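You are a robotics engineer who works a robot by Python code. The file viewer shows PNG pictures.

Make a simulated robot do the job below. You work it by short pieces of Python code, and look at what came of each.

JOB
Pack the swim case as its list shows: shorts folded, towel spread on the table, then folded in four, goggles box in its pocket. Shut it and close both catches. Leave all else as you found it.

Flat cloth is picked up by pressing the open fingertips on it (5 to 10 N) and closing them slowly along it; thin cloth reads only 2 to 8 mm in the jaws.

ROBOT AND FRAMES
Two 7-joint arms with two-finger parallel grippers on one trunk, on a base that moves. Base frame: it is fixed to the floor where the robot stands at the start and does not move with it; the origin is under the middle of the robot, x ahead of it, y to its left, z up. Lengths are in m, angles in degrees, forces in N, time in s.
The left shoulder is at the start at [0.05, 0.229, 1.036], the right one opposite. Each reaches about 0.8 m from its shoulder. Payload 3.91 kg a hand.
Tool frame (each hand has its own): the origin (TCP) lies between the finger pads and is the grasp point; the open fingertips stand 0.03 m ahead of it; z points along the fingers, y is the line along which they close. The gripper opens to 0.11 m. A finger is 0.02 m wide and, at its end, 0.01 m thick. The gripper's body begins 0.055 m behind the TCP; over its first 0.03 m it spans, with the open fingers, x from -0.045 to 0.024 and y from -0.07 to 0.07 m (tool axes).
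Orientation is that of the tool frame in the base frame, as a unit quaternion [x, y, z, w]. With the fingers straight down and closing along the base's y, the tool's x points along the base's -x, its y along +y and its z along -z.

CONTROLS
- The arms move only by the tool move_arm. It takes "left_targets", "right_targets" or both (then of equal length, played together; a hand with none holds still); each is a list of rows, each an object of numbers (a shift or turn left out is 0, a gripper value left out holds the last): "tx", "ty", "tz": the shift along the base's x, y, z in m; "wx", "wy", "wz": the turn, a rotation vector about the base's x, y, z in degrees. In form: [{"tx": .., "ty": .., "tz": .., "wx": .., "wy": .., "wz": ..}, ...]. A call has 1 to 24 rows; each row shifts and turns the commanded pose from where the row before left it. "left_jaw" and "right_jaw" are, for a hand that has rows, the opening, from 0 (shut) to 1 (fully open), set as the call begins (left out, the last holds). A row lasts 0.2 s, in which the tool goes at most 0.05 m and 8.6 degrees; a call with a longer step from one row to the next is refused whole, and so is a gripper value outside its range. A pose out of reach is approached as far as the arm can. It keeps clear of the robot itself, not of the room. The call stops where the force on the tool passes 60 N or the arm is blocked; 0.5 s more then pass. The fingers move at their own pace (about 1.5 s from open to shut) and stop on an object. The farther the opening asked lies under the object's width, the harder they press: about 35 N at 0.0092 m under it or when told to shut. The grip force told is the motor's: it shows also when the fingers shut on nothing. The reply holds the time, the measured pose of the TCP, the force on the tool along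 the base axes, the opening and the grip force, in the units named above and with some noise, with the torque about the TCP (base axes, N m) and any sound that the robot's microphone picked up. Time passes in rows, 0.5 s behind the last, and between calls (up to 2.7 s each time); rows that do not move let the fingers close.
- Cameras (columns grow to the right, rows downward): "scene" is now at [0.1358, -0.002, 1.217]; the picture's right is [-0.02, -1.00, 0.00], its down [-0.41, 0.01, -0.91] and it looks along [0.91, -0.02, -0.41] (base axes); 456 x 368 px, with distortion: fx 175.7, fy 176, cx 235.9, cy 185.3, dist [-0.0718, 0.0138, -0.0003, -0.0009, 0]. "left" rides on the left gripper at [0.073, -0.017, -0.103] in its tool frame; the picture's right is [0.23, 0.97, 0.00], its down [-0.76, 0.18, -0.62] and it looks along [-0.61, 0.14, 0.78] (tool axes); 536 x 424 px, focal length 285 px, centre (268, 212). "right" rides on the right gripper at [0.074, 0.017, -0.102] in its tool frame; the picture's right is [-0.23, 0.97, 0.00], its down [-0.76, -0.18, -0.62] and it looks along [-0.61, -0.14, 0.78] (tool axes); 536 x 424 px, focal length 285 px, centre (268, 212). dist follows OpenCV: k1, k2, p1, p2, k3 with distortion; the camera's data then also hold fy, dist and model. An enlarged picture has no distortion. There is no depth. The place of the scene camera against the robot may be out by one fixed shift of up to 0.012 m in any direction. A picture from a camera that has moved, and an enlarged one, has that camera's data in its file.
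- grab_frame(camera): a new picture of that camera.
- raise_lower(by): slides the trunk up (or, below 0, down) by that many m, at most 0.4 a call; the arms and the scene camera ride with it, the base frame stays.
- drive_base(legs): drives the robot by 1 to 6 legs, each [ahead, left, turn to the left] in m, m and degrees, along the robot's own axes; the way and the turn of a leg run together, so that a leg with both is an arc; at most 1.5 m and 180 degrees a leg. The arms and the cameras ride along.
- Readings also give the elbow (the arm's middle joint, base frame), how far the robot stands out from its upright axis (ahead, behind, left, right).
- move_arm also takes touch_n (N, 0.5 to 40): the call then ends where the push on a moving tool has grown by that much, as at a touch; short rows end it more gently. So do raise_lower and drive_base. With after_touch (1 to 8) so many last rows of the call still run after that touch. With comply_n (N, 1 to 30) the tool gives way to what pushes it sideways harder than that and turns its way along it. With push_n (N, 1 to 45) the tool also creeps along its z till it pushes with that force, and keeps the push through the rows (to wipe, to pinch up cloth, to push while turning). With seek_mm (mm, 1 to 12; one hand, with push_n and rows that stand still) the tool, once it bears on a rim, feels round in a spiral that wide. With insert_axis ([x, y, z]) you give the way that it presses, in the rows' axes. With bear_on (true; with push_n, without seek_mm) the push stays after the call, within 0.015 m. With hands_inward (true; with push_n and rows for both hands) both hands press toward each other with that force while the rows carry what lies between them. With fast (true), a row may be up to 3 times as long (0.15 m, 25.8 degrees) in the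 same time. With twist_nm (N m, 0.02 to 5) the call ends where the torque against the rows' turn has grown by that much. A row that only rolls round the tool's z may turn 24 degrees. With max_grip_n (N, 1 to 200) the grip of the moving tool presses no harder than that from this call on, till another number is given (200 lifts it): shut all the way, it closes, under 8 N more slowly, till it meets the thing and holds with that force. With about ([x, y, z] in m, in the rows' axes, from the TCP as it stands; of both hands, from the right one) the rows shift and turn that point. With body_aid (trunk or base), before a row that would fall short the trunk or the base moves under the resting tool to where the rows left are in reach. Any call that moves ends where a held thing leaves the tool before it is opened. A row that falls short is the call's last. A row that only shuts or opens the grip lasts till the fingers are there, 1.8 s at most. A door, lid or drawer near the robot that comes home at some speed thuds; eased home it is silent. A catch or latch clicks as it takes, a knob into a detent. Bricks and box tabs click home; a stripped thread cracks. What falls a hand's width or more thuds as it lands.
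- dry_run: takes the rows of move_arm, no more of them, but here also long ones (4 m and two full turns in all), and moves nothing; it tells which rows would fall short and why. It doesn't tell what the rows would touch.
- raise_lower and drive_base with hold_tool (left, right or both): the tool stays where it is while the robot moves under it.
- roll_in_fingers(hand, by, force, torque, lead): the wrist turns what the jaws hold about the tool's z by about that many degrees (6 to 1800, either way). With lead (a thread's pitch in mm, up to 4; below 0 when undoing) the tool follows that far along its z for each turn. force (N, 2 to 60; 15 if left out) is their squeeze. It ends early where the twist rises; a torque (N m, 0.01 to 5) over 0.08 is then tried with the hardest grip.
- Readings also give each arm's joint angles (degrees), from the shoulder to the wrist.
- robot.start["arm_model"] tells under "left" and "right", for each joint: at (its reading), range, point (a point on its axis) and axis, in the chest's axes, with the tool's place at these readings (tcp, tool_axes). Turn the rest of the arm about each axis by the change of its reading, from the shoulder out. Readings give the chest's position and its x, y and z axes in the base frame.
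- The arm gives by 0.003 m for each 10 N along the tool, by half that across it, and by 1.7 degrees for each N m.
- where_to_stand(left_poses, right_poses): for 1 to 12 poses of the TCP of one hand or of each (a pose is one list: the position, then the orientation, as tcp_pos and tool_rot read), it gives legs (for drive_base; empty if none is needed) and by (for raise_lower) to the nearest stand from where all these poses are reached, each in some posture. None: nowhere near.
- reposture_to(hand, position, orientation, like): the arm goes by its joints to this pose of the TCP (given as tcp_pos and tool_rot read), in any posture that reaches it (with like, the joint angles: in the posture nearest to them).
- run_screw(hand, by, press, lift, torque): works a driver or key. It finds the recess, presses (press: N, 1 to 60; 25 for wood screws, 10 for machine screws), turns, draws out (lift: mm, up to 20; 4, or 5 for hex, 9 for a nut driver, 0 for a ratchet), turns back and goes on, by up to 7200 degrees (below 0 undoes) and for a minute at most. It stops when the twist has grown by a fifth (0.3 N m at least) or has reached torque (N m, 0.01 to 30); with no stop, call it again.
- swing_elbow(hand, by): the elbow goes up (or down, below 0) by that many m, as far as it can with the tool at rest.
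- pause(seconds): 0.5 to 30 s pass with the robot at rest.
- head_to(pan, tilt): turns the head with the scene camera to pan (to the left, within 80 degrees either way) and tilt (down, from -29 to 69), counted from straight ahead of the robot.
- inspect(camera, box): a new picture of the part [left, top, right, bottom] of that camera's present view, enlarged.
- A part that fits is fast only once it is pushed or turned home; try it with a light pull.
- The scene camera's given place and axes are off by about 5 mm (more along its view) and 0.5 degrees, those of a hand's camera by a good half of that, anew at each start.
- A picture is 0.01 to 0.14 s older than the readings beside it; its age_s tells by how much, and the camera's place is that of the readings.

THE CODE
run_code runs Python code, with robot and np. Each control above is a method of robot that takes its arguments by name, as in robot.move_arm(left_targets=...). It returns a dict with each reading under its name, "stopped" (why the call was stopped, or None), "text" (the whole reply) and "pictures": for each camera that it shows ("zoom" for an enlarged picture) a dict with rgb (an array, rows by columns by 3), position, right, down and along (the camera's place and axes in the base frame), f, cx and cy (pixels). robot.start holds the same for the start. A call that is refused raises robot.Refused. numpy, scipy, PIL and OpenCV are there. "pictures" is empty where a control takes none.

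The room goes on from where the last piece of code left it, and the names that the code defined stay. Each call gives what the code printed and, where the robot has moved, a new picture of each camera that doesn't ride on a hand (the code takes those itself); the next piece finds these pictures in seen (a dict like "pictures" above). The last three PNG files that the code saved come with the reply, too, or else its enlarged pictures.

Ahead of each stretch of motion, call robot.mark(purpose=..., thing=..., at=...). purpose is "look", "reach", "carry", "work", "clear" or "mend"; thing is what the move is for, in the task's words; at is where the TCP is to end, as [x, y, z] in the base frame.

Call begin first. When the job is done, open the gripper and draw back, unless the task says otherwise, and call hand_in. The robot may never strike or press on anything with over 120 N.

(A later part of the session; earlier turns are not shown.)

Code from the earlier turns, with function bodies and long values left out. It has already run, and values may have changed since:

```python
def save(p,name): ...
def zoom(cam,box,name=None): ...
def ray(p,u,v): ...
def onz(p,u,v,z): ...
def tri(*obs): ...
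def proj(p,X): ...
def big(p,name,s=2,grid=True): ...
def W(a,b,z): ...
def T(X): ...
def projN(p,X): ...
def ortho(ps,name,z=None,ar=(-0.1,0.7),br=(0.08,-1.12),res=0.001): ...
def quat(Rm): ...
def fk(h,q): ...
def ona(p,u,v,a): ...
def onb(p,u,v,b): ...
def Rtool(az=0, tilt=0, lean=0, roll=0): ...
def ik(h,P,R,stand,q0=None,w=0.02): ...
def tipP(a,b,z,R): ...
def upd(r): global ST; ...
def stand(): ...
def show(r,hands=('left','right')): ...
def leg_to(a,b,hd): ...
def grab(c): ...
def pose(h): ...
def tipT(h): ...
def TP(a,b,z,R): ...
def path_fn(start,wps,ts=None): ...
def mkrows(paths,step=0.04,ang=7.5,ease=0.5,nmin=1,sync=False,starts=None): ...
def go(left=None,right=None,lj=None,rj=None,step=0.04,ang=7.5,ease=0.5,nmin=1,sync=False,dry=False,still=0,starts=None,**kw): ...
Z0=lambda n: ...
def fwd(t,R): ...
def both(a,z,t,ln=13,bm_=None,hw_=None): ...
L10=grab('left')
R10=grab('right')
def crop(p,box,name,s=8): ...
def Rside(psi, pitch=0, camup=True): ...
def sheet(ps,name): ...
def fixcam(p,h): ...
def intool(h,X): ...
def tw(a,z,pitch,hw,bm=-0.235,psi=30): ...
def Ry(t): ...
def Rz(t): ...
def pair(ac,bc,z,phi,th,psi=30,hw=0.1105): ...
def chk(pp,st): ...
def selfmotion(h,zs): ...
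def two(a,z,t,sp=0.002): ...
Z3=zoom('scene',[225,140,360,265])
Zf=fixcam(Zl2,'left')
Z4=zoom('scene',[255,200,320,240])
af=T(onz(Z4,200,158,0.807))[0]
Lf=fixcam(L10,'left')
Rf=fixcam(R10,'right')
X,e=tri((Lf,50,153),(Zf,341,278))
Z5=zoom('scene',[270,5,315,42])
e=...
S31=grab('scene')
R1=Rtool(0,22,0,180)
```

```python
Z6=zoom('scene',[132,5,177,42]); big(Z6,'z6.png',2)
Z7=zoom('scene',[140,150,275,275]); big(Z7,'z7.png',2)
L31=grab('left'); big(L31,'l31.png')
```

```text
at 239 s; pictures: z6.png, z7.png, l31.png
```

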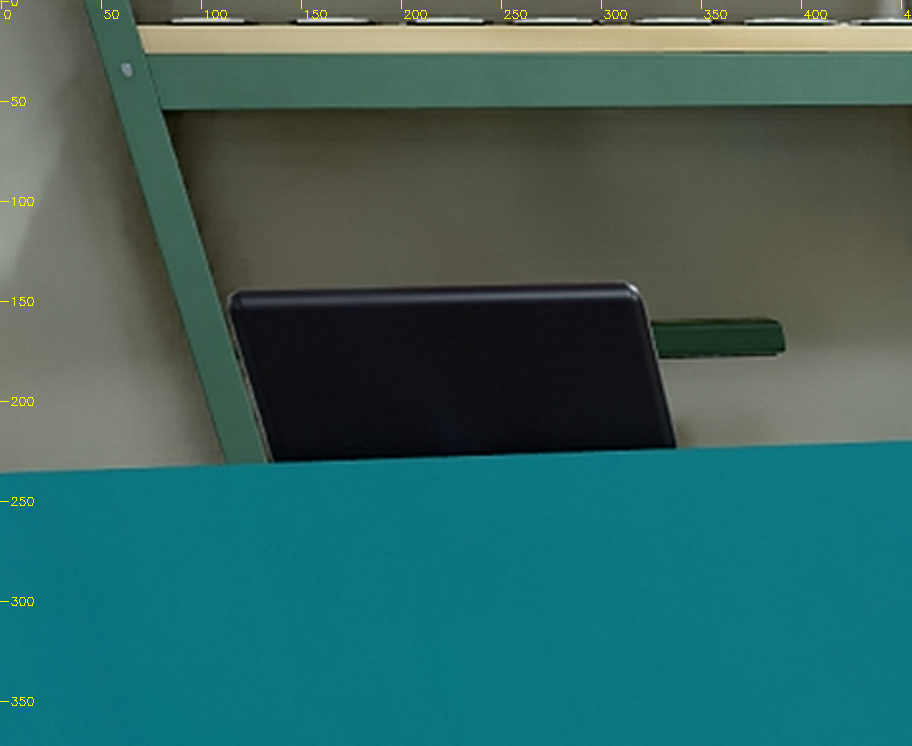

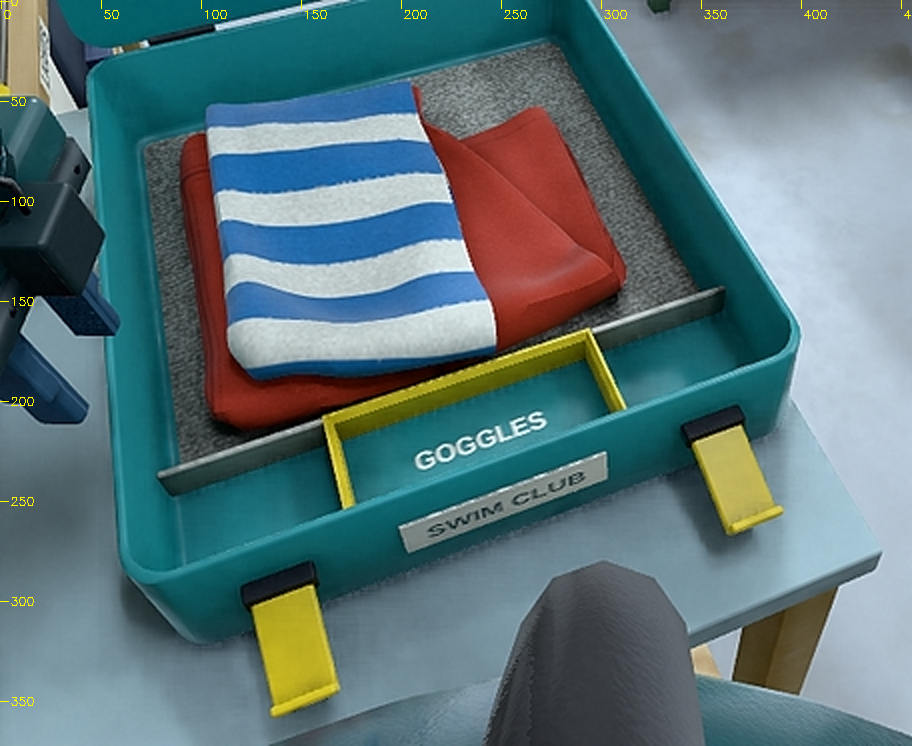

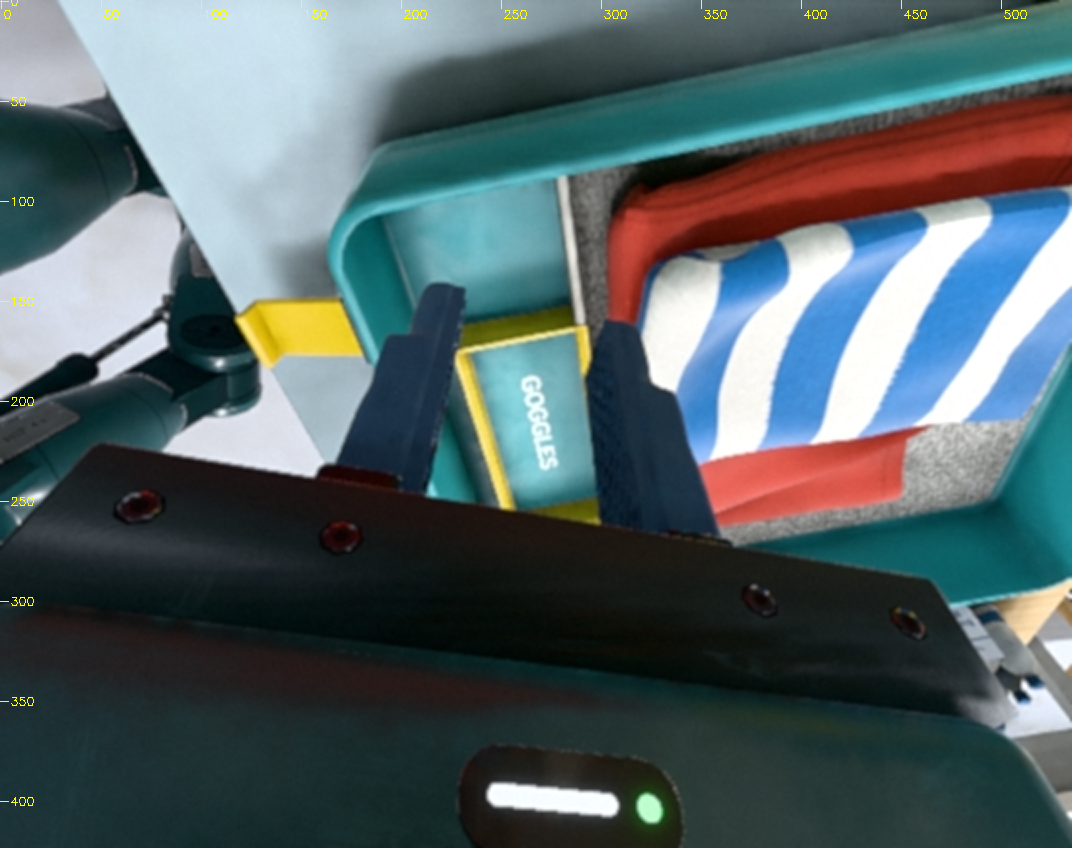

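```python
Z8=zoom('left',[300,50,536,250]); big(Z8,'z8.png',2)
Z9=zoom('left',[100,100,320,270]); big(Z9,'z9.png',2)
for nm,a,b in (('tabTL',(125,128),(116,146)),('tabTR',(311,127),(319,142)),('tabBL',(114,208),(136,231)),('tabBR',(300,207),(338,223))):
    X,e=tri((Z5,*a),(Z6,*b));print(nm,T(X).round(4),e)
for nm,a,b in (('cL tipL',(100,335),(136,357)),('cL tipR',(130,335),(170,345)),('cL rootL',(98,284),(125,303)),('cL rootR',(128,284),(156,292)),('cR tipL',(333,334),(365,266)),('cR tipR',(369,334),(391,255)),('cR rootL',(322,283),(346,222)),('cR rootR',(352,283),(371,213)),('pkBL',(132,209),(161,207)),('pkBR',(269,209),(294,164)),('towel FL',(98,54),(103,53)),('towel FR',(192,66),(205,41)),('towel NR',(222,204),(247,178))):
    X,e=tri((Z3,*a),(Z7,*b));print(nm,T(X).round(4),e)
```

```text
tabTL [ 0.6288 -0.8374  1.3526] [0.0008, 0.0008]
tabTR [ 0.6265 -0.9063  1.3529] [0.0009, 0.0009]
tabBL [ 0.6193 -0.8357  1.3315] [0.0009, 0.0009]
tabBR [ 0.6174 -0.9058  1.332 ] [0.0008, 0.0008]
cL tipL [ 0.0534 -0.7294  0.8314] [0.0004, 0.0004]
cL tipR [ 0.0545 -0.7624  0.8263] [0.001, 0.001]
cL rootL [ 0.1058 -0.7295  0.8444] [0.0002, 0.0002]
cL rootR [ 0.1024 -0.7624  0.8505] [0.0004, 0.0004]
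cR tipL [ 0.0569 -0.9857  0.8219] [0.0007, 0.0007]
cR tipR [ 0.0494 -1.0129  0.8418] [0.0004, 0.0004]
cR rootL [ 0.106  -0.9833  0.8431] [0.0008, 0.0008]
cR rootR [ 0.1035 -1.0144  0.8477] [0.0009, 0.0009]
pkBL [ 0.2263 -0.7836  0.8166] [0.0, 0.0]
pkBR [ 0.2165 -0.9596  0.8296] [0.0003, 0.0003]
towel FL [ 0.5227 -0.7541  0.8437] [0.0006, 0.0006]
towel FR [ 0.5006 -0.9112  0.8353] [0.0005, 0.0005]
towel NR [ 0.212  -0.8942  0.8433] [0.0027, 0.0027]
at 239 s; pictures: z8.png, z9.png
```

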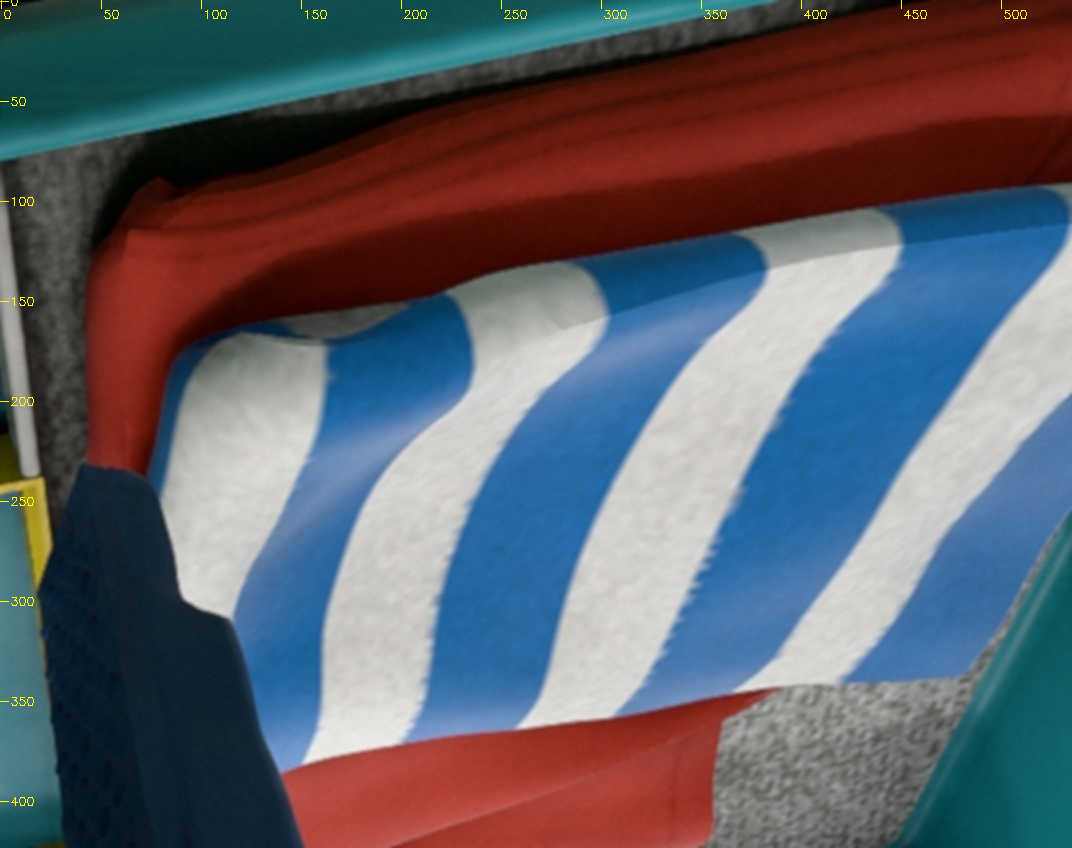

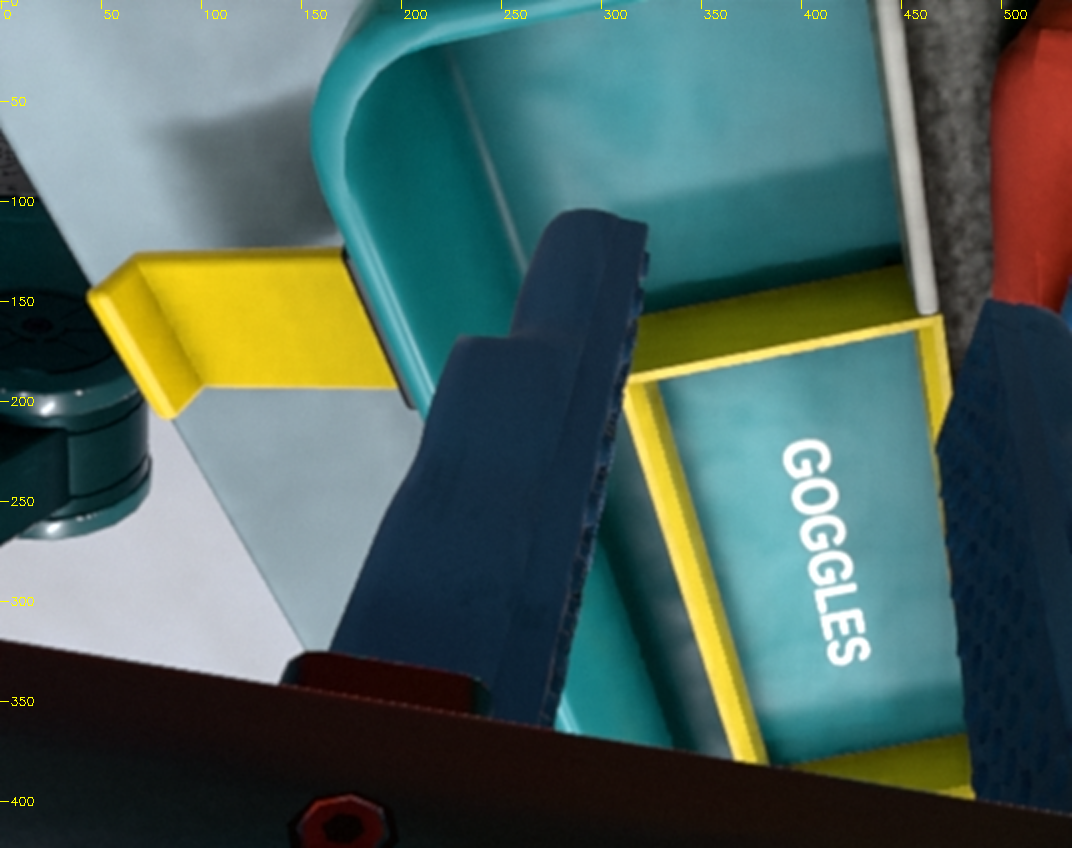

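```python
Z9f=fixcam(Z9,'left');Z8f=fixcam(Z8,'left')
for nm,a,b in (('pk BL',(470,158),(321,22)),('pk FL',(312,189),(403,42)),('cL tipL',(44,147),(481,133)),('cL tipR',(83,209),(499,98))):
    X,e=tri((Z9f,*a),(Lf,*b));print(nm,T(X).round(4),e)
for nm,a,b in (('w2 far',(303,160),(110,123)),('w3 far',(450,125),(107,94))):
    X,e=tri((Z8f,*a),(Z7,*b));print(nm,T(X).round(4),e)
robot.mark(purpose='reach',thing='goggles box',at=[float(x) for x in W(0.49,-0.572,0.868)])
R1=Rtool(0,22,0,180)
r=go(left=[TP(0.47,-0.572,0.93,R1)],lj=0.09)
L32=grab('left'); big(L32,'l32.png')
```

```text
pk BL [ 0.2079 -0.7754  0.8275] [0.0001, 0.0001]
pk FL [ 0.1336 -0.7769  0.826 ] [0.0009, 0.0009]
cL tipL [ 0.038  -0.725   0.8426] [0.0011, 0.0011]
cL tipR [ 0.0403 -0.7555  0.8424] [0.0002, 0.0002]
w2 far [ 0.338  -0.7472  0.8631] [0.0078, 0.0078]
w3 far [ 0.4108 -0.7493  0.8498] [0.0062, 0.0062]
t 242.1 stopped None stand (np.float64(-0.2725), np.float64(-0.7852), np.float64(-22.1), 1.2322)
  left tcp [ 0.4586 -0.5727  0.9577] tip [ 0.4699 -0.5729  0.9299] z [ 0.38 -0.   -0.93] F [-0.1  0.   0.1] w 0.0899 gf 0.1 q [69.6, 55.1, -74.5, 64.6, -111.8, 64.9, 33.5]
  > left joints allow a turn about the tool's z of: [200.0, -140.0]
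at 242 s; pictures: scene, l32.png
```

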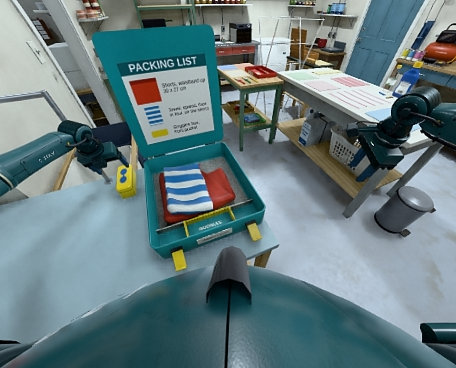

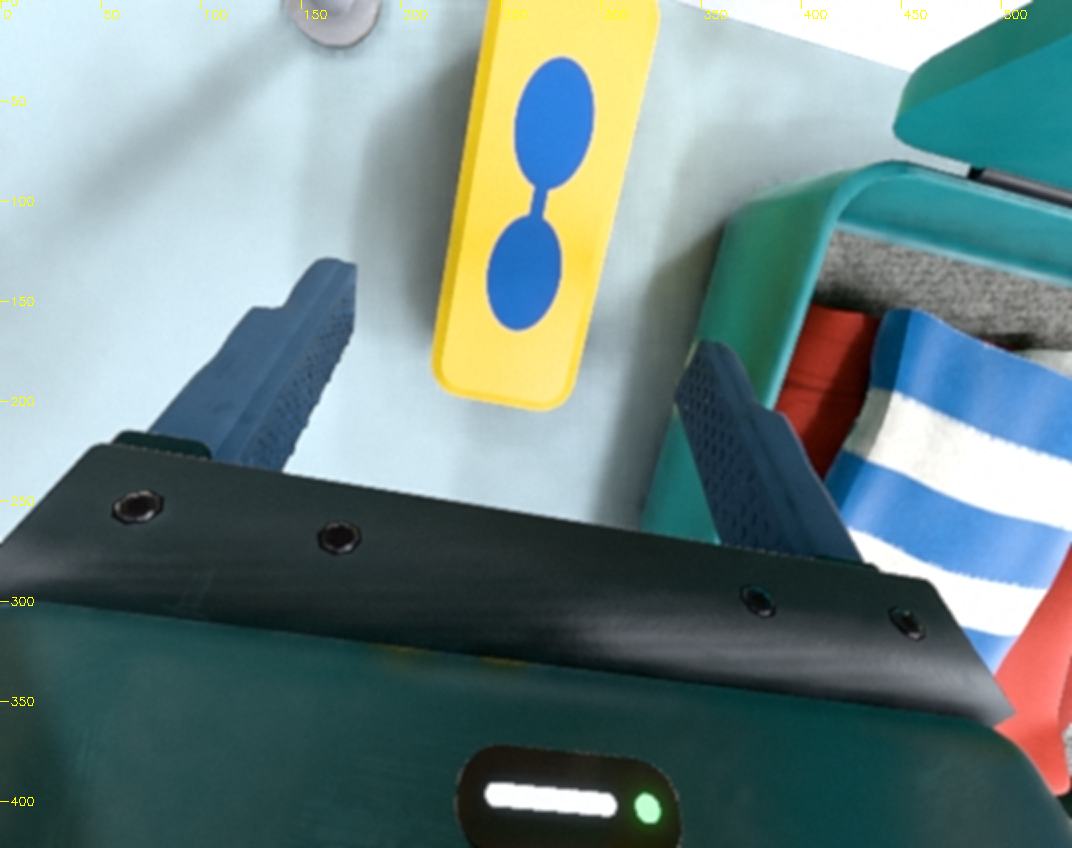

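```python
Lb=fixcam(L32,'left')
X,e=tri((Lb,262,136),(Zf,341,278));print(T(X).round(4),e)
X,e=tri((Lb,277,61),(Zf,465,290));print(T(X).round(4),e)
X,e=tri((Lb,262,136),(Lf,50,153));print(T(X).round(4),e)
ortho([Lb],'ob.png',z=0.853,ar=(0.40,0.60),br=(-0.50,-0.65),res=0.00025)
im=L32['rgb'].astype(int); m=(im[...,0]>190)&(im[...,1]>160)&(im[...,2]<150)&(im[...,0]-im[...,2]>70)
for v in (20,60,100,140,175):
    us=np.where(m[v,200:345])[0]+200
    print(v,T(onz(Lb,us.min()-.5,v,0.85)).round(4),T(onz(Lb,us.max()+.5,v,0.85)).round(4))
```

```text
[ 0.4833 -0.5737  0.8539] [0.0003, 0.0003]
[ 0.5368 -0.5738  0.8536] [0.0002, 0.0002]
[ 0.4842 -0.5743  0.8562] [0.0012, 0.0012]
20 [ 0.5572 -0.5433  0.85  ] [ 0.5713 -0.603   0.85  ]
60 [ 0.5314 -0.5436  0.85  ] [ 0.5448 -0.6025  0.85  ]
100 [ 0.5037 -0.5432  0.85  ] [ 0.5166 -0.6026  0.85  ]
140 [ 0.474  -0.5434  0.85  ] [ 0.4862 -0.6028  0.85  ]
175 [ 0.4461 -0.5431  0.85  ] [ 0.4577 -0.6029  0.85  ]
at 242 s; pictures: ob.png
```

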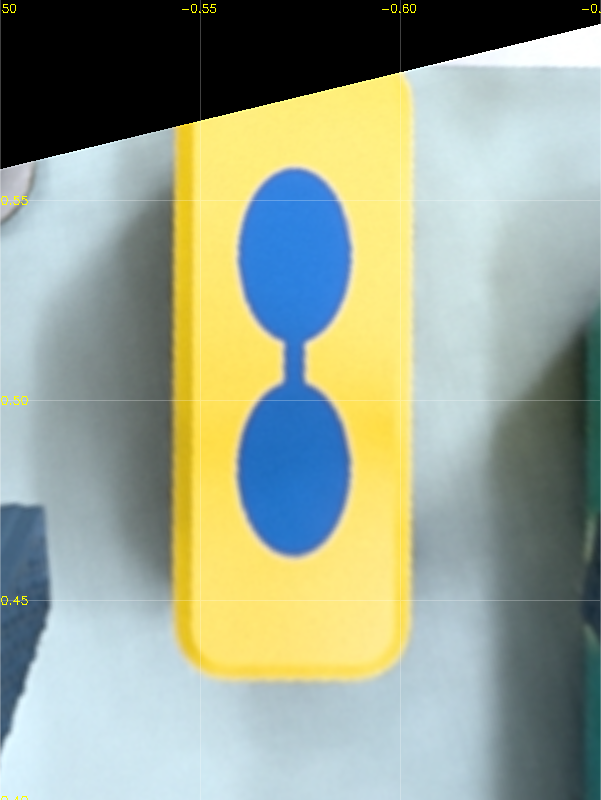

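```python
def totool(p,h,u,v,x=0.01):
    P,R=pose(h); o,d=ray(p,u,v); o=R.T@(o-P); d=R.T@d
    return (o+d*(x-o[0])/d[0]).round(4)
print([totool(Lb,'left',u,v) for u,v in ((178,132),(158,131),(141,154),(127,154),(108,178),(75,214))])
for z in (0.878,0.883,0.888):
    print(z,'Z9 in',T(onz(Z9f,173,90,z)).round(4),T(onz(Z9f,216,195,z)).round(4),'out',T(onz(Z9f,160,100,z)).round(4),T(onz(Z9f,211,205,z)).round(4),'L10 out',T(onz(Lf,440,85,z)).round(4),T(onz(Lf,478,5,z)).round(4))
print('floor/wall',T(onz(Z9f,240,70,0.805)).round(4),T(onz(Z9f,260,130,0.805)).round(4))
go(left=[TP(0.503,-0.5732,0.87,R1),TP(0.513,-0.5732,0.832,R1)],dry=True)
print(ik('left',tipP(0.513,-0.5732,0.832,R1),R1,stand(),ST['left_joint angles']))
```

```text
[array([ 0.01  , -0.0452,  0.0283]), array([ 0.01  , -0.0536,  0.025 ]), array([ 0.01  , -0.0534,  0.0019]), array([ 0.01  , -0.0581, -0.0002]), array([ 0.01  , -0.0578, -0.0181]), array([ 0.01  , -0.0585, -0.0382])]
0.878 Z9 in [ 0.1088 -0.6983  0.878 ] [ 0.1087 -0.7402  0.878 ] out [ 0.1033 -0.7008  0.878 ] [ 0.1055 -0.744   0.878 ] L10 out [ 0.1038 -0.7544  0.878 ] [ 0.1058 -0.8055  0.878 ]
0.883 Z9 in [ 0.1104 -0.6964  0.883 ] [ 0.1104 -0.7373  0.883 ] out [ 0.1051 -0.6988  0.883 ] [ 0.1072 -0.741   0.883 ] L10 out [ 0.1055 -0.7546  0.883 ] [ 0.1076 -0.8047  0.883 ]
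0.888 Z9 in [ 0.1121 -0.6944  0.888 ] [ 0.112  -0.7344  0.888 ] out [ 0.1069 -0.6968  0.888 ] [ 0.1089 -0.738   0.888 ] L10 out [ 0.1073 -0.7547  0.888 ] [ 0.1093 -0.8039  0.888 ]
floor/wall [ 0.1157 -0.724   0.805 ] [ 0.1156 -0.7534  0.805 ]
dry 4 every row is in reach
(array([  65.,   35.,  -72.,   26., -107.,   52.,   14.]), 0.0, 0.0, array([ 0.29,  0.39, -0.11]), array([ 0.57,  0.46, -0.2 ]))
at 242 s; pictures: scene
```

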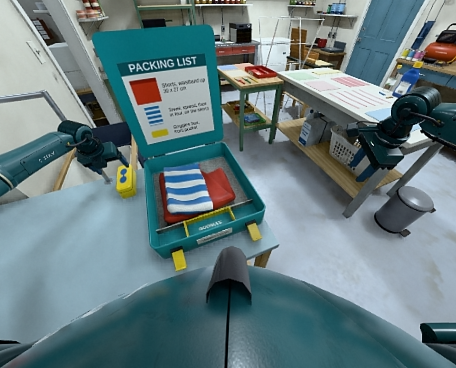

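```python
r=go(left=[TP(0.50,-0.5732,0.87,R1),TP(0.513,-0.5732,0.832,R1)],step=0.025)
r=show(robot.move_arm(left_targets=[{'tx':0.0}],left_jaw=0.0,max_grip_n=15),['left'])
L33=grab('left'); big(L33,'l33.png')
```

```text
t 243.7 stopped None stand (np.float64(-0.2727), np.float64(-0.7852), np.float64(-22.1), 1.2326)
  left tcp [ 0.5038 -0.5738  0.8864] tip [ 0.5156 -0.5719  0.8588] z [ 0.39  0.06 -0.92] F [-12.9  -2.8  48.1] w 0.0899 gf 0.2 q [67.8, 35.0, -75.0, 27.0, -110.4, 53.9, 18.1]
  > left joints allow a turn about the tool's z of: [180.0, -160.0]
t 249.0 stopped None stand (np.float64(-0.2724), np.float64(-0.7851), np.float64(-22.1), 1.2323)
  left tcp [ 0.5076 -0.565   0.8882] tip [ 0.5198 -0.5637  0.8608] z [ 0.41  0.04 -0.91] F [-1.2 10.6 49. ] w 0.0367 gf 13.0 q [67.6, 36.1, -74.0, 27.2, -109.4, 52.9, 16.2]
  > left joints allow a turn about the tool's z of: [180.0, -160.0]
at 249 s; pictures: scene, l33.png
```

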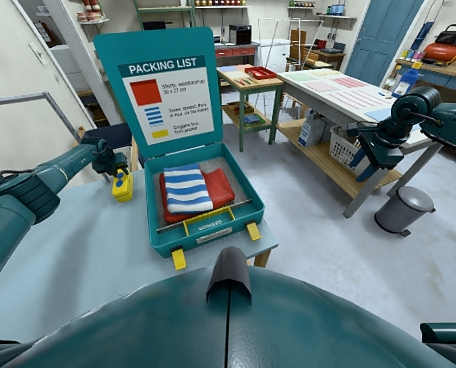

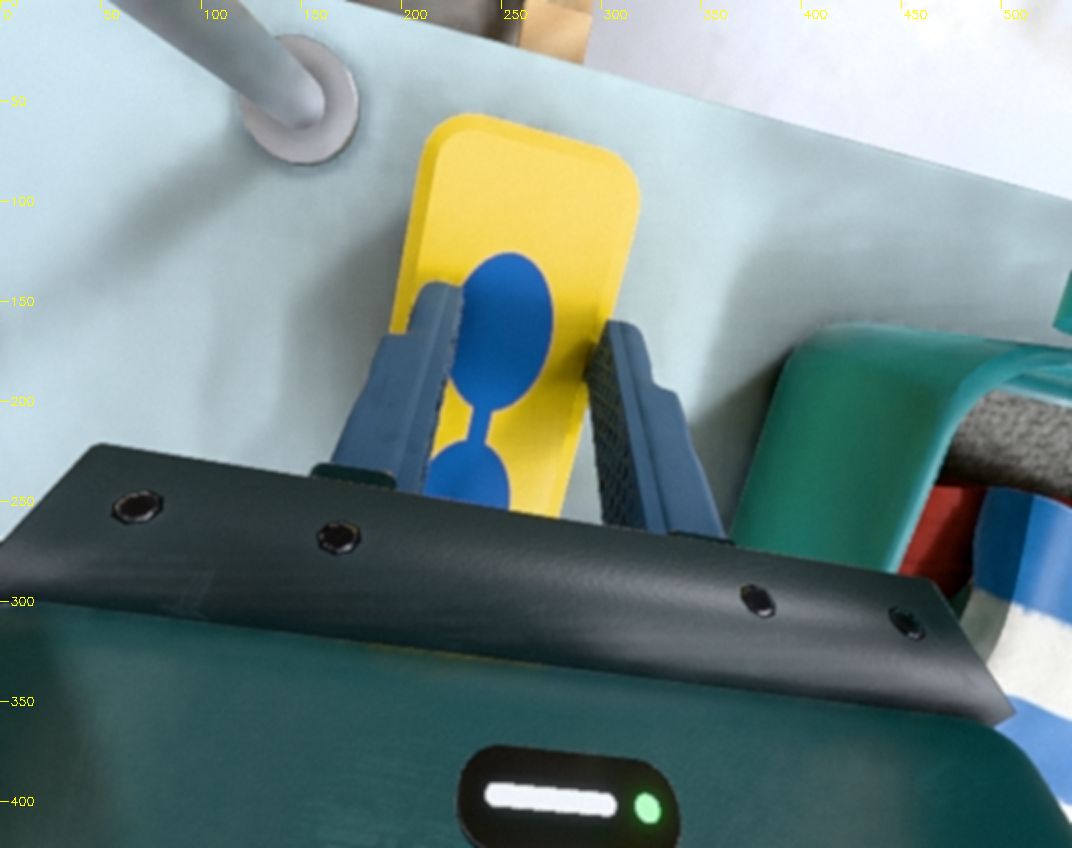

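```python
print(r['text'])
Za=zoom('scene',[70,120,170,210]); big(Za,'za.png',2)
ortho([fixcam(L33,'left')],'ob.png',z=0.853,ar=(0.42,0.63),br=(-0.45,-0.70),res=0.0003)
S32=grab('scene'); big(S32,'s32.png')
```

```text
time: 249.0
left_tcp_pos: [1.1121, -0.0588, 0.8882]
left_tool_rot: [0.972, 0.108, 0.204, -0.044]
left_force: [-3.4, 10.1, 49.0]
left_mean force: [-5.87, 5.94, 47.96]
left_wrist_torque: [1.22, 0.16, 0.02]
left_grip_width: 0.0367
left_gripper_force: 13.0
left_joint angles: [67.6, 36.1, -74.0, 27.2, -109.4, 52.9, 16.2]
left_elbow: [0.7549, -0.1031, 1.1368]
right_tcp_pos: [0.8053, -0.8783, 1.0618]
right_tool_rot: [0.761, 0.643, 0.059, 0.067]
right_force: [0.1, 0.2, 0.0]
right_mean force: [0.2, 0.14, -0.02]
right_wrist_torque: [-0.03, 0.01, 0.01]
right_grip_width: 0.0455
right_gripper_force: 0.1
right_joint angles: [84.6, 67.3, -80.6, 101.5, -96.6, 86.5, -56.3]
right_elbow: [0.497, -0.976, 1.2229]
left joints allow a turn about the tool's z of: [180.0, -160.0]
trunk travel left (down, up): [-0.452, 0.051]
robot x, y, heading: [0.3975, -0.4413, -9.7]
stands out: [0.68, 0.3, 0.54, 0.57]
chest position: [0.3922, -0.4458, 1.2323]
chest axes: [[0.9856, -0.1692, 0.0056], [0.1692, 0.9856, 0.0032], [-0.0061, -0.0022, 1.0]]
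head pan, tilt: [-0.1, 47.0]
at 252 s; pictures: za.png, ob.png, s32.png
```

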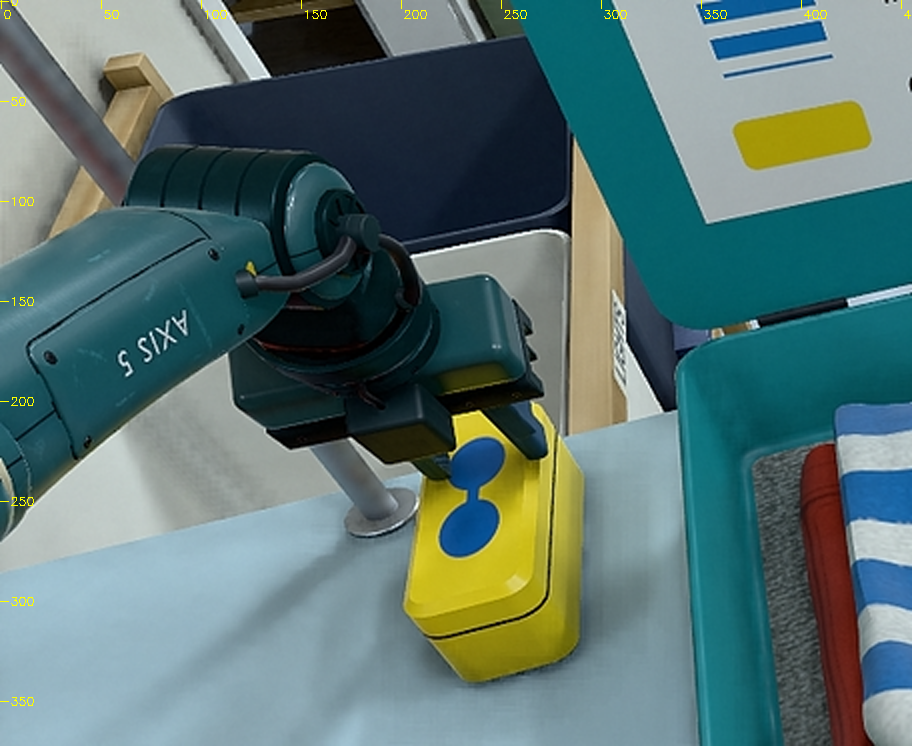

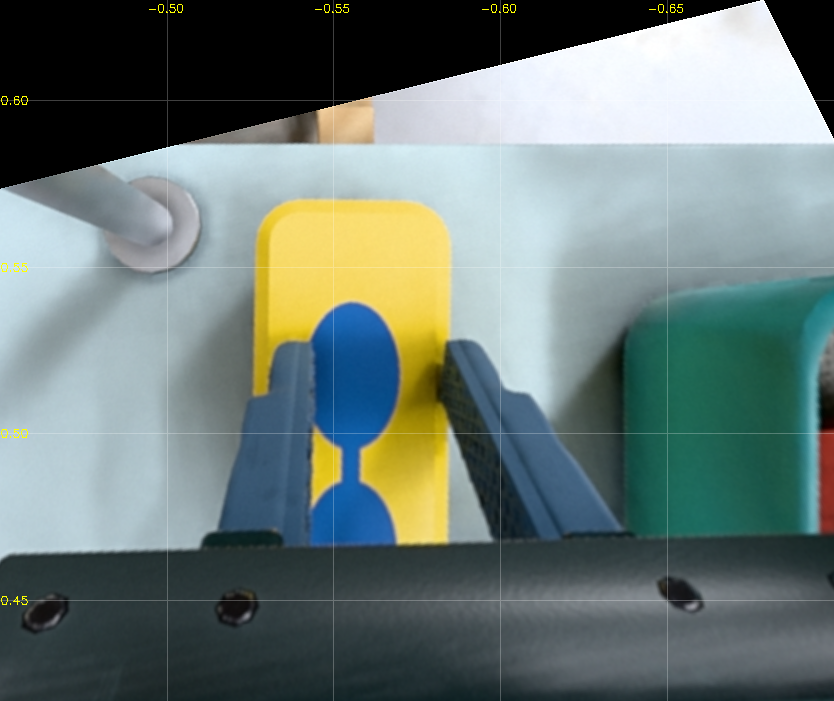

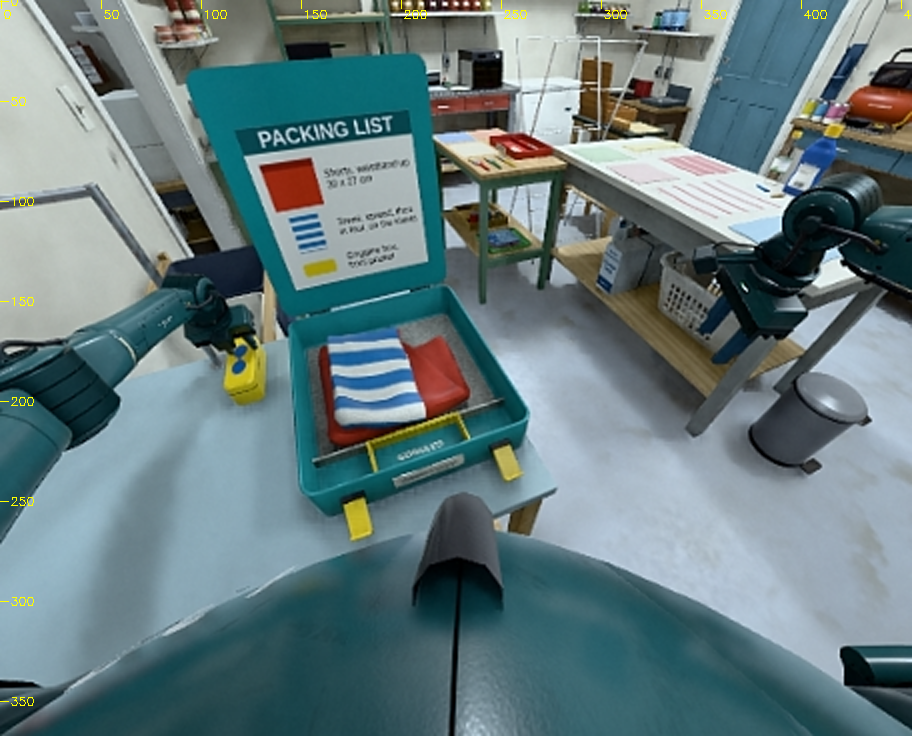

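```python
robot.mark(purpose='mend',thing='goggles box',at=[float(x) for x in W(0.485,-0.556,0.908)])
r=show(robot.move_arm(left_targets=[{'tx':0.0,'tz':0.025},{'tx':0.0,'tz':0.022}]),['left'])
L34=grab('left'); big(L34,'l34.png')
ortho([fixcam(L34,'left')],'ob.png',z=0.853,ar=(0.40,0.63),br=(-0.45,-0.70),res=0.0003)
```

```text
t 253.3 stopped None stand (np.float64(-0.2725), np.float64(-0.7852), np.float64(-22.1), 1.2322)
  left tcp [ 0.5018 -0.5724  0.9078] tip [ 0.5129 -0.5722  0.88  ] z [ 0.37  0.01 -0.93] F [ 0.  -0.4  0.2] w 0.0143 gf 0.0 q [68.7, 41.3, -74.1, 37.7, -109.1, 57.9, 21.0]
  > left joints allow a turn about the tool's z of: [190.0, -150.0]
at 253 s; pictures: scene, l34.png, ob.png
```

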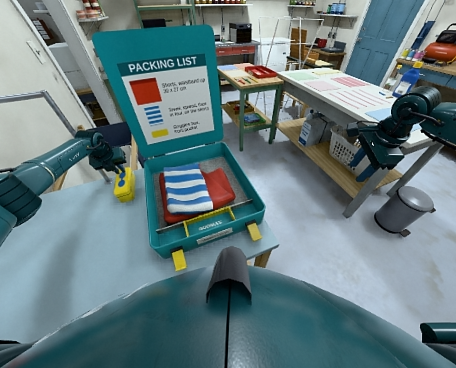

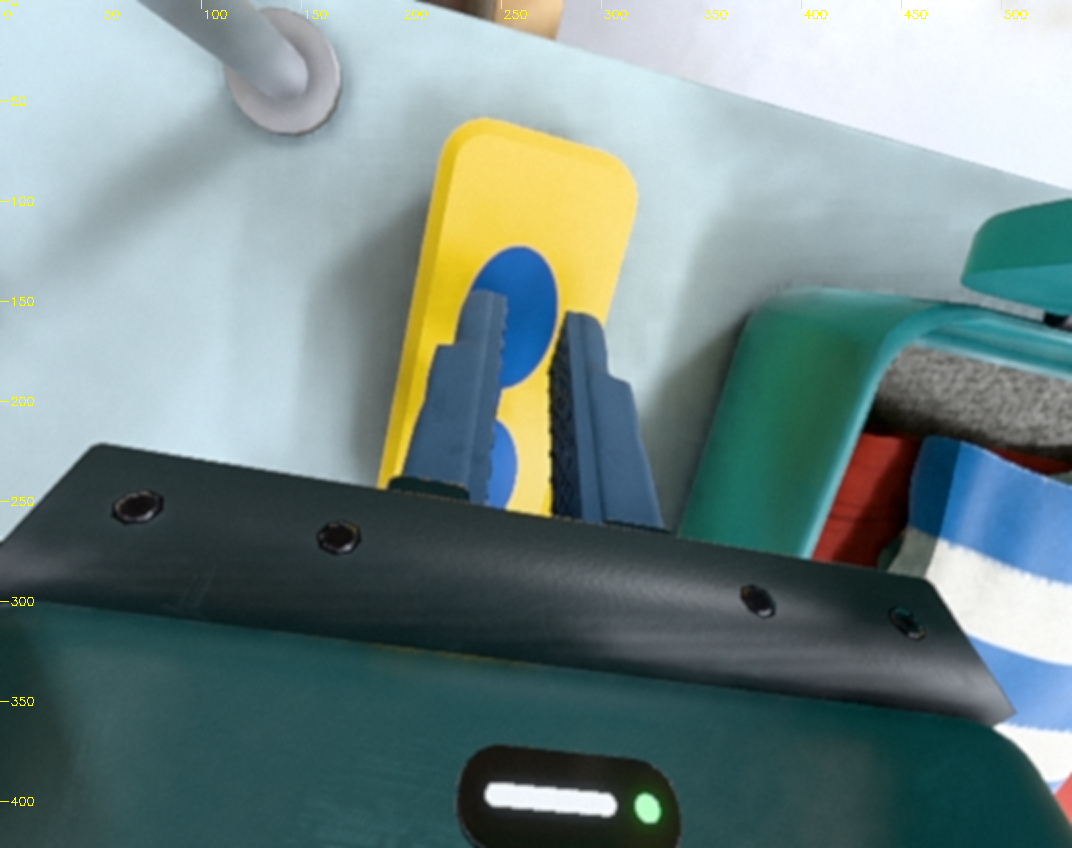

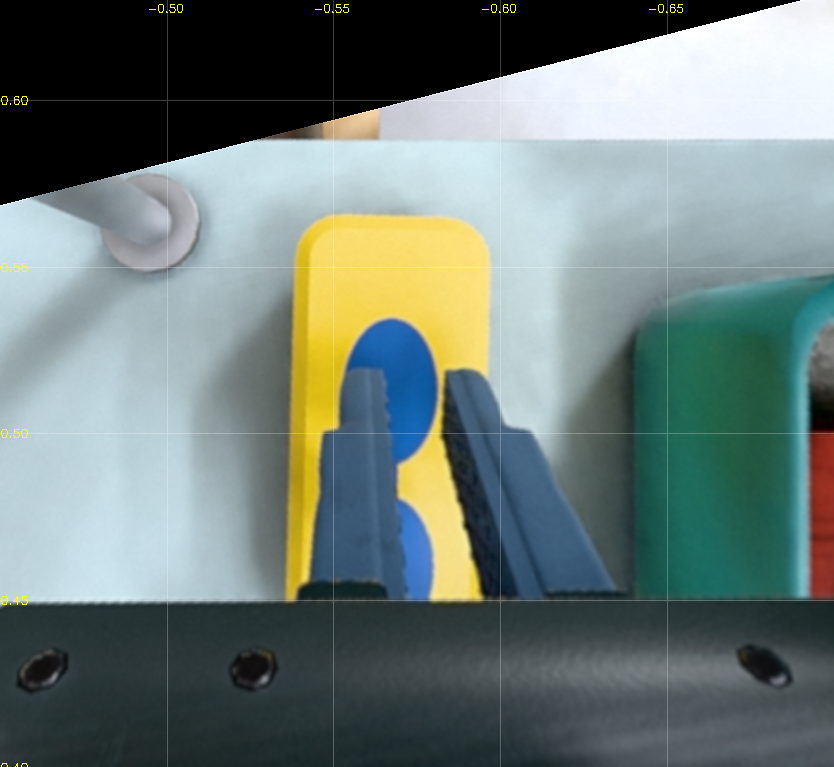

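```python
R1=Rtool(-1.4,22,0,180)
robot.mark(purpose='reach',thing='goggles box',at=[float(x) for x in W(0.478,-0.566,0.86)])
r=go(left=[TP(0.484,-0.566,0.872,R1)],lj=0.092,step=0.008,nmin=5)
L35=grab('left'); Lb=fixcam(L35,'left')
ortho([Lb],'ob.png',z=0.853,ar=(0.40,0.63),br=(-0.45,-0.70),res=0.0003)
im=L35['rgb'].astype(int); m=(im[...,0]>170)&(im[...,1]>140)&(im[...,2]<160)&(im[...,0]-im[...,2]>70)
for v in (60,100,140,175,220):
    us=np.where(m[v,150:360])[0]+150
    if len(us): print(v,T(onz(Lb,us.min()-.5,v,0.85)).round(4),T(onz(Lb,us.max()+.5,v,0.85)).round(4))
```

```text
t 255.0 stopped None stand (np.float64(-0.2724), np.float64(-0.7851), np.float64(-22.1), 1.2322)
  left tcp [ 0.4731 -0.5659  0.8986] tip [ 0.4842 -0.5662  0.8707] z [ 0.37 -0.01 -0.93] F [0.1 0.2 0.7] w 0.0914 gf 0.1 q [65.0, 49.2, -74.6, 52.0, -110.0, 57.2, 26.2]
  > left joints allow a turn about the tool's z of: [200.0, -150.0]
60 [ 0.5343 -0.5378  0.85  ] [ 0.5465 -0.5974  0.85  ]
100 [ 0.5138 -0.5375  0.85  ] [ 0.5255 -0.597   0.85  ]
140 [ 0.4925 -0.541   0.85  ] [ 0.5028 -0.5965  0.85  ]
175 [ 0.4712 -0.5369  0.85  ] [ 0.4813 -0.5948  0.85  ]
220 [ 0.4423 -0.5356  0.85  ] [ 0.4519 -0.5956  0.85  ]
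at 255 s; pictures: scene, ob.png
```

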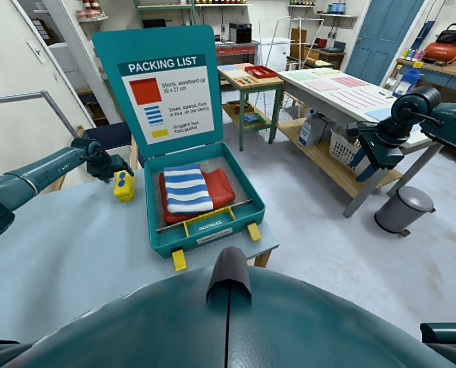

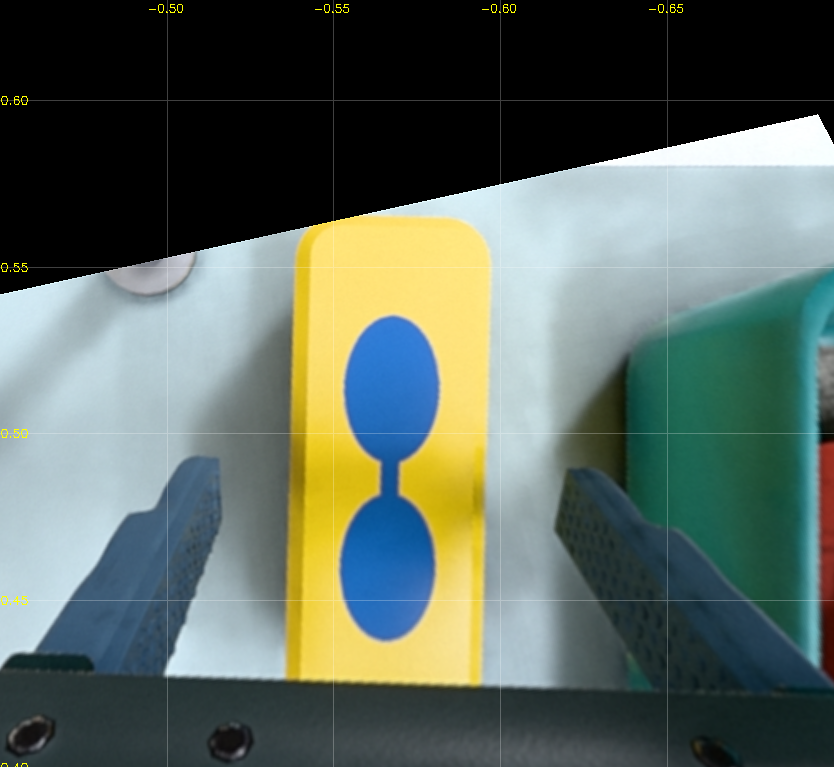

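```python
r=go(left=[TP(0.490,-0.5667,0.832,R1)],step=0.012,touch_n=6)
if not r['stopped'] and tipT('left')[2]<0.836:
    r=show(robot.move_arm(left_targets=[{'tx':0.0}],left_jaw=0.0,max_grip_n=15),['left'])
L36=grab('left'); big(L36,'l36.png')
Lb=fixcam(L36,'left'); ortho([Lb],'ob.png',z=0.853,ar=(0.40,0.63),br=(-0.45,-0.70),res=0.0003)
```

```text
t 257.0 stopped None stand (np.float64(-0.2725), np.float64(-0.7852), np.float64(-22.1), 1.2322)
  left tcp [ 0.4781 -0.5667  0.8597] tip [ 0.4894 -0.5671  0.8319] z [ 0.38 -0.01 -0.93] F [-0.3 -0.   0.7] w 0.0914 gf 0.0 q [62.2, 44.5, -74.3, 43.4, -108.9, 52.0, 22.4]
  > left joints allow a turn about the tool's z of: [190.0, -150.0]
t 259.2 stopped None stand (np.float64(-0.2724), np.float64(-0.7851), np.float64(-22.1), 1.2322)
  left tcp [ 0.478  -0.5668  0.8597] tip [ 0.4894 -0.5672  0.8319] z [ 0.38 -0.01 -0.93] F [-0.2  0.1  0.8] w 0.0598 gf 13.5 q [62.2, 44.5, -74.3, 43.4, -109.0, 52.0, 22.5]
  > left joints allow a turn about the tool's z of: [190.0, -150.0]
at 259 s; pictures: scene, l36.png, ob.png
```

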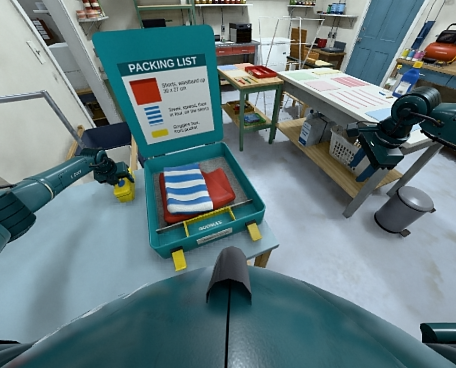

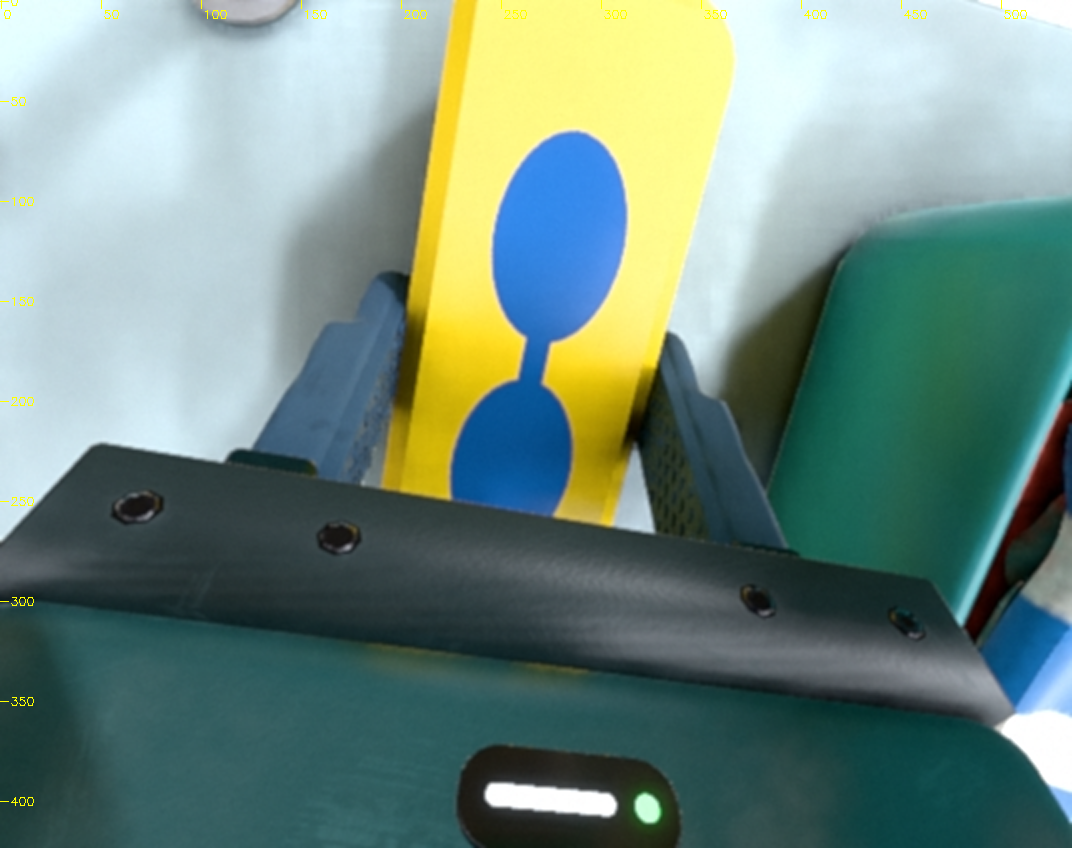

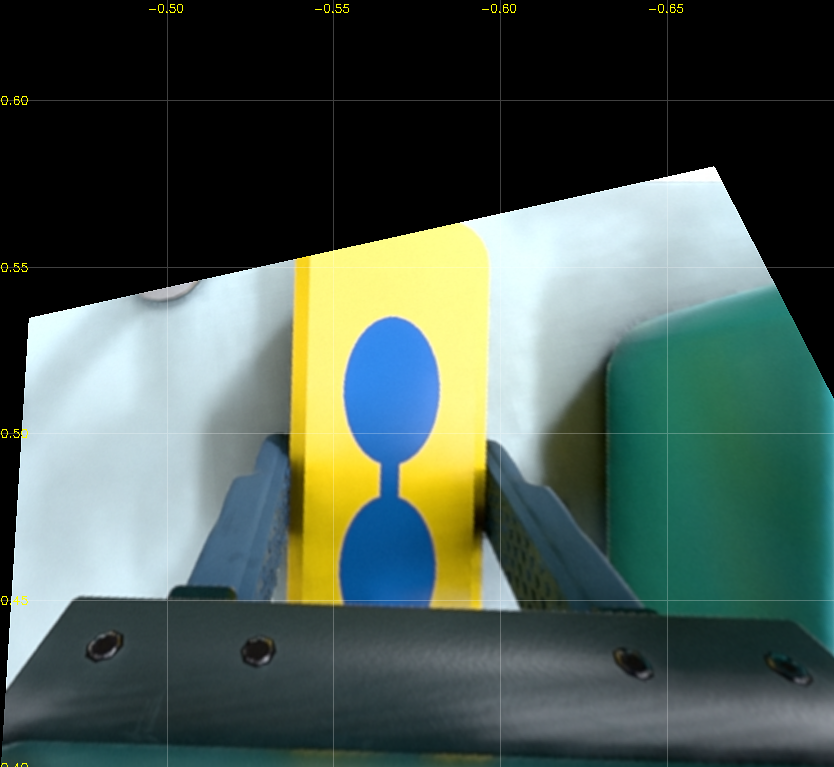

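```python
R2=Rtool(-90,22,0,180)
robot.mark(purpose='carry',thing='goggles box',at=[float(x) for x in W(0.171,-0.857,0.866)])
wp=[TP(0.48,-0.567,0.90,R1),TP(0.43,-0.60,0.96,Rtool(-15,22,0,180)),TP(0.22,-0.82,0.96,Rtool(-78,22,0,180)),TP(0.171,-0.868,0.925,R2)]
d=go(left=wp,dry=True)
if 'every row' in d['text']:
    r=go(left=wp,step=0.035)
    L37=grab('left'); big(L37,'l37.png')
    Lb=fixcam(L37,'left'); ortho([Lb],'ob.png',z=0.827,ar=(0.07,0.28),br=(-0.74,-1.02),res=0.0003)
    Zb=zoom('scene',[140,150,275,275]); big(Zb,'zb.png',2)
```

```text
dry 18 every row is in reach
t 263.8 stopped None stand (np.float64(-0.2725), np.float64(-0.7852), np.float64(-22.1), 1.2328)
  left tcp [ 0.171  -0.8565  0.9523] tip [ 0.171  -0.8677  0.9245] z [ 0.   -0.37 -0.93] F [-0.2  0.  -0.6] w 0.0598 gf 13.2 q [67.7, 44.7, -82.4, 110.8, -106.7, 66.0, -2.5]
  > left joints allow a turn about the tool's z of: [170.0, -180.0]
at 264 s; pictures: scene, l37.png, ob.png, zb.png
```

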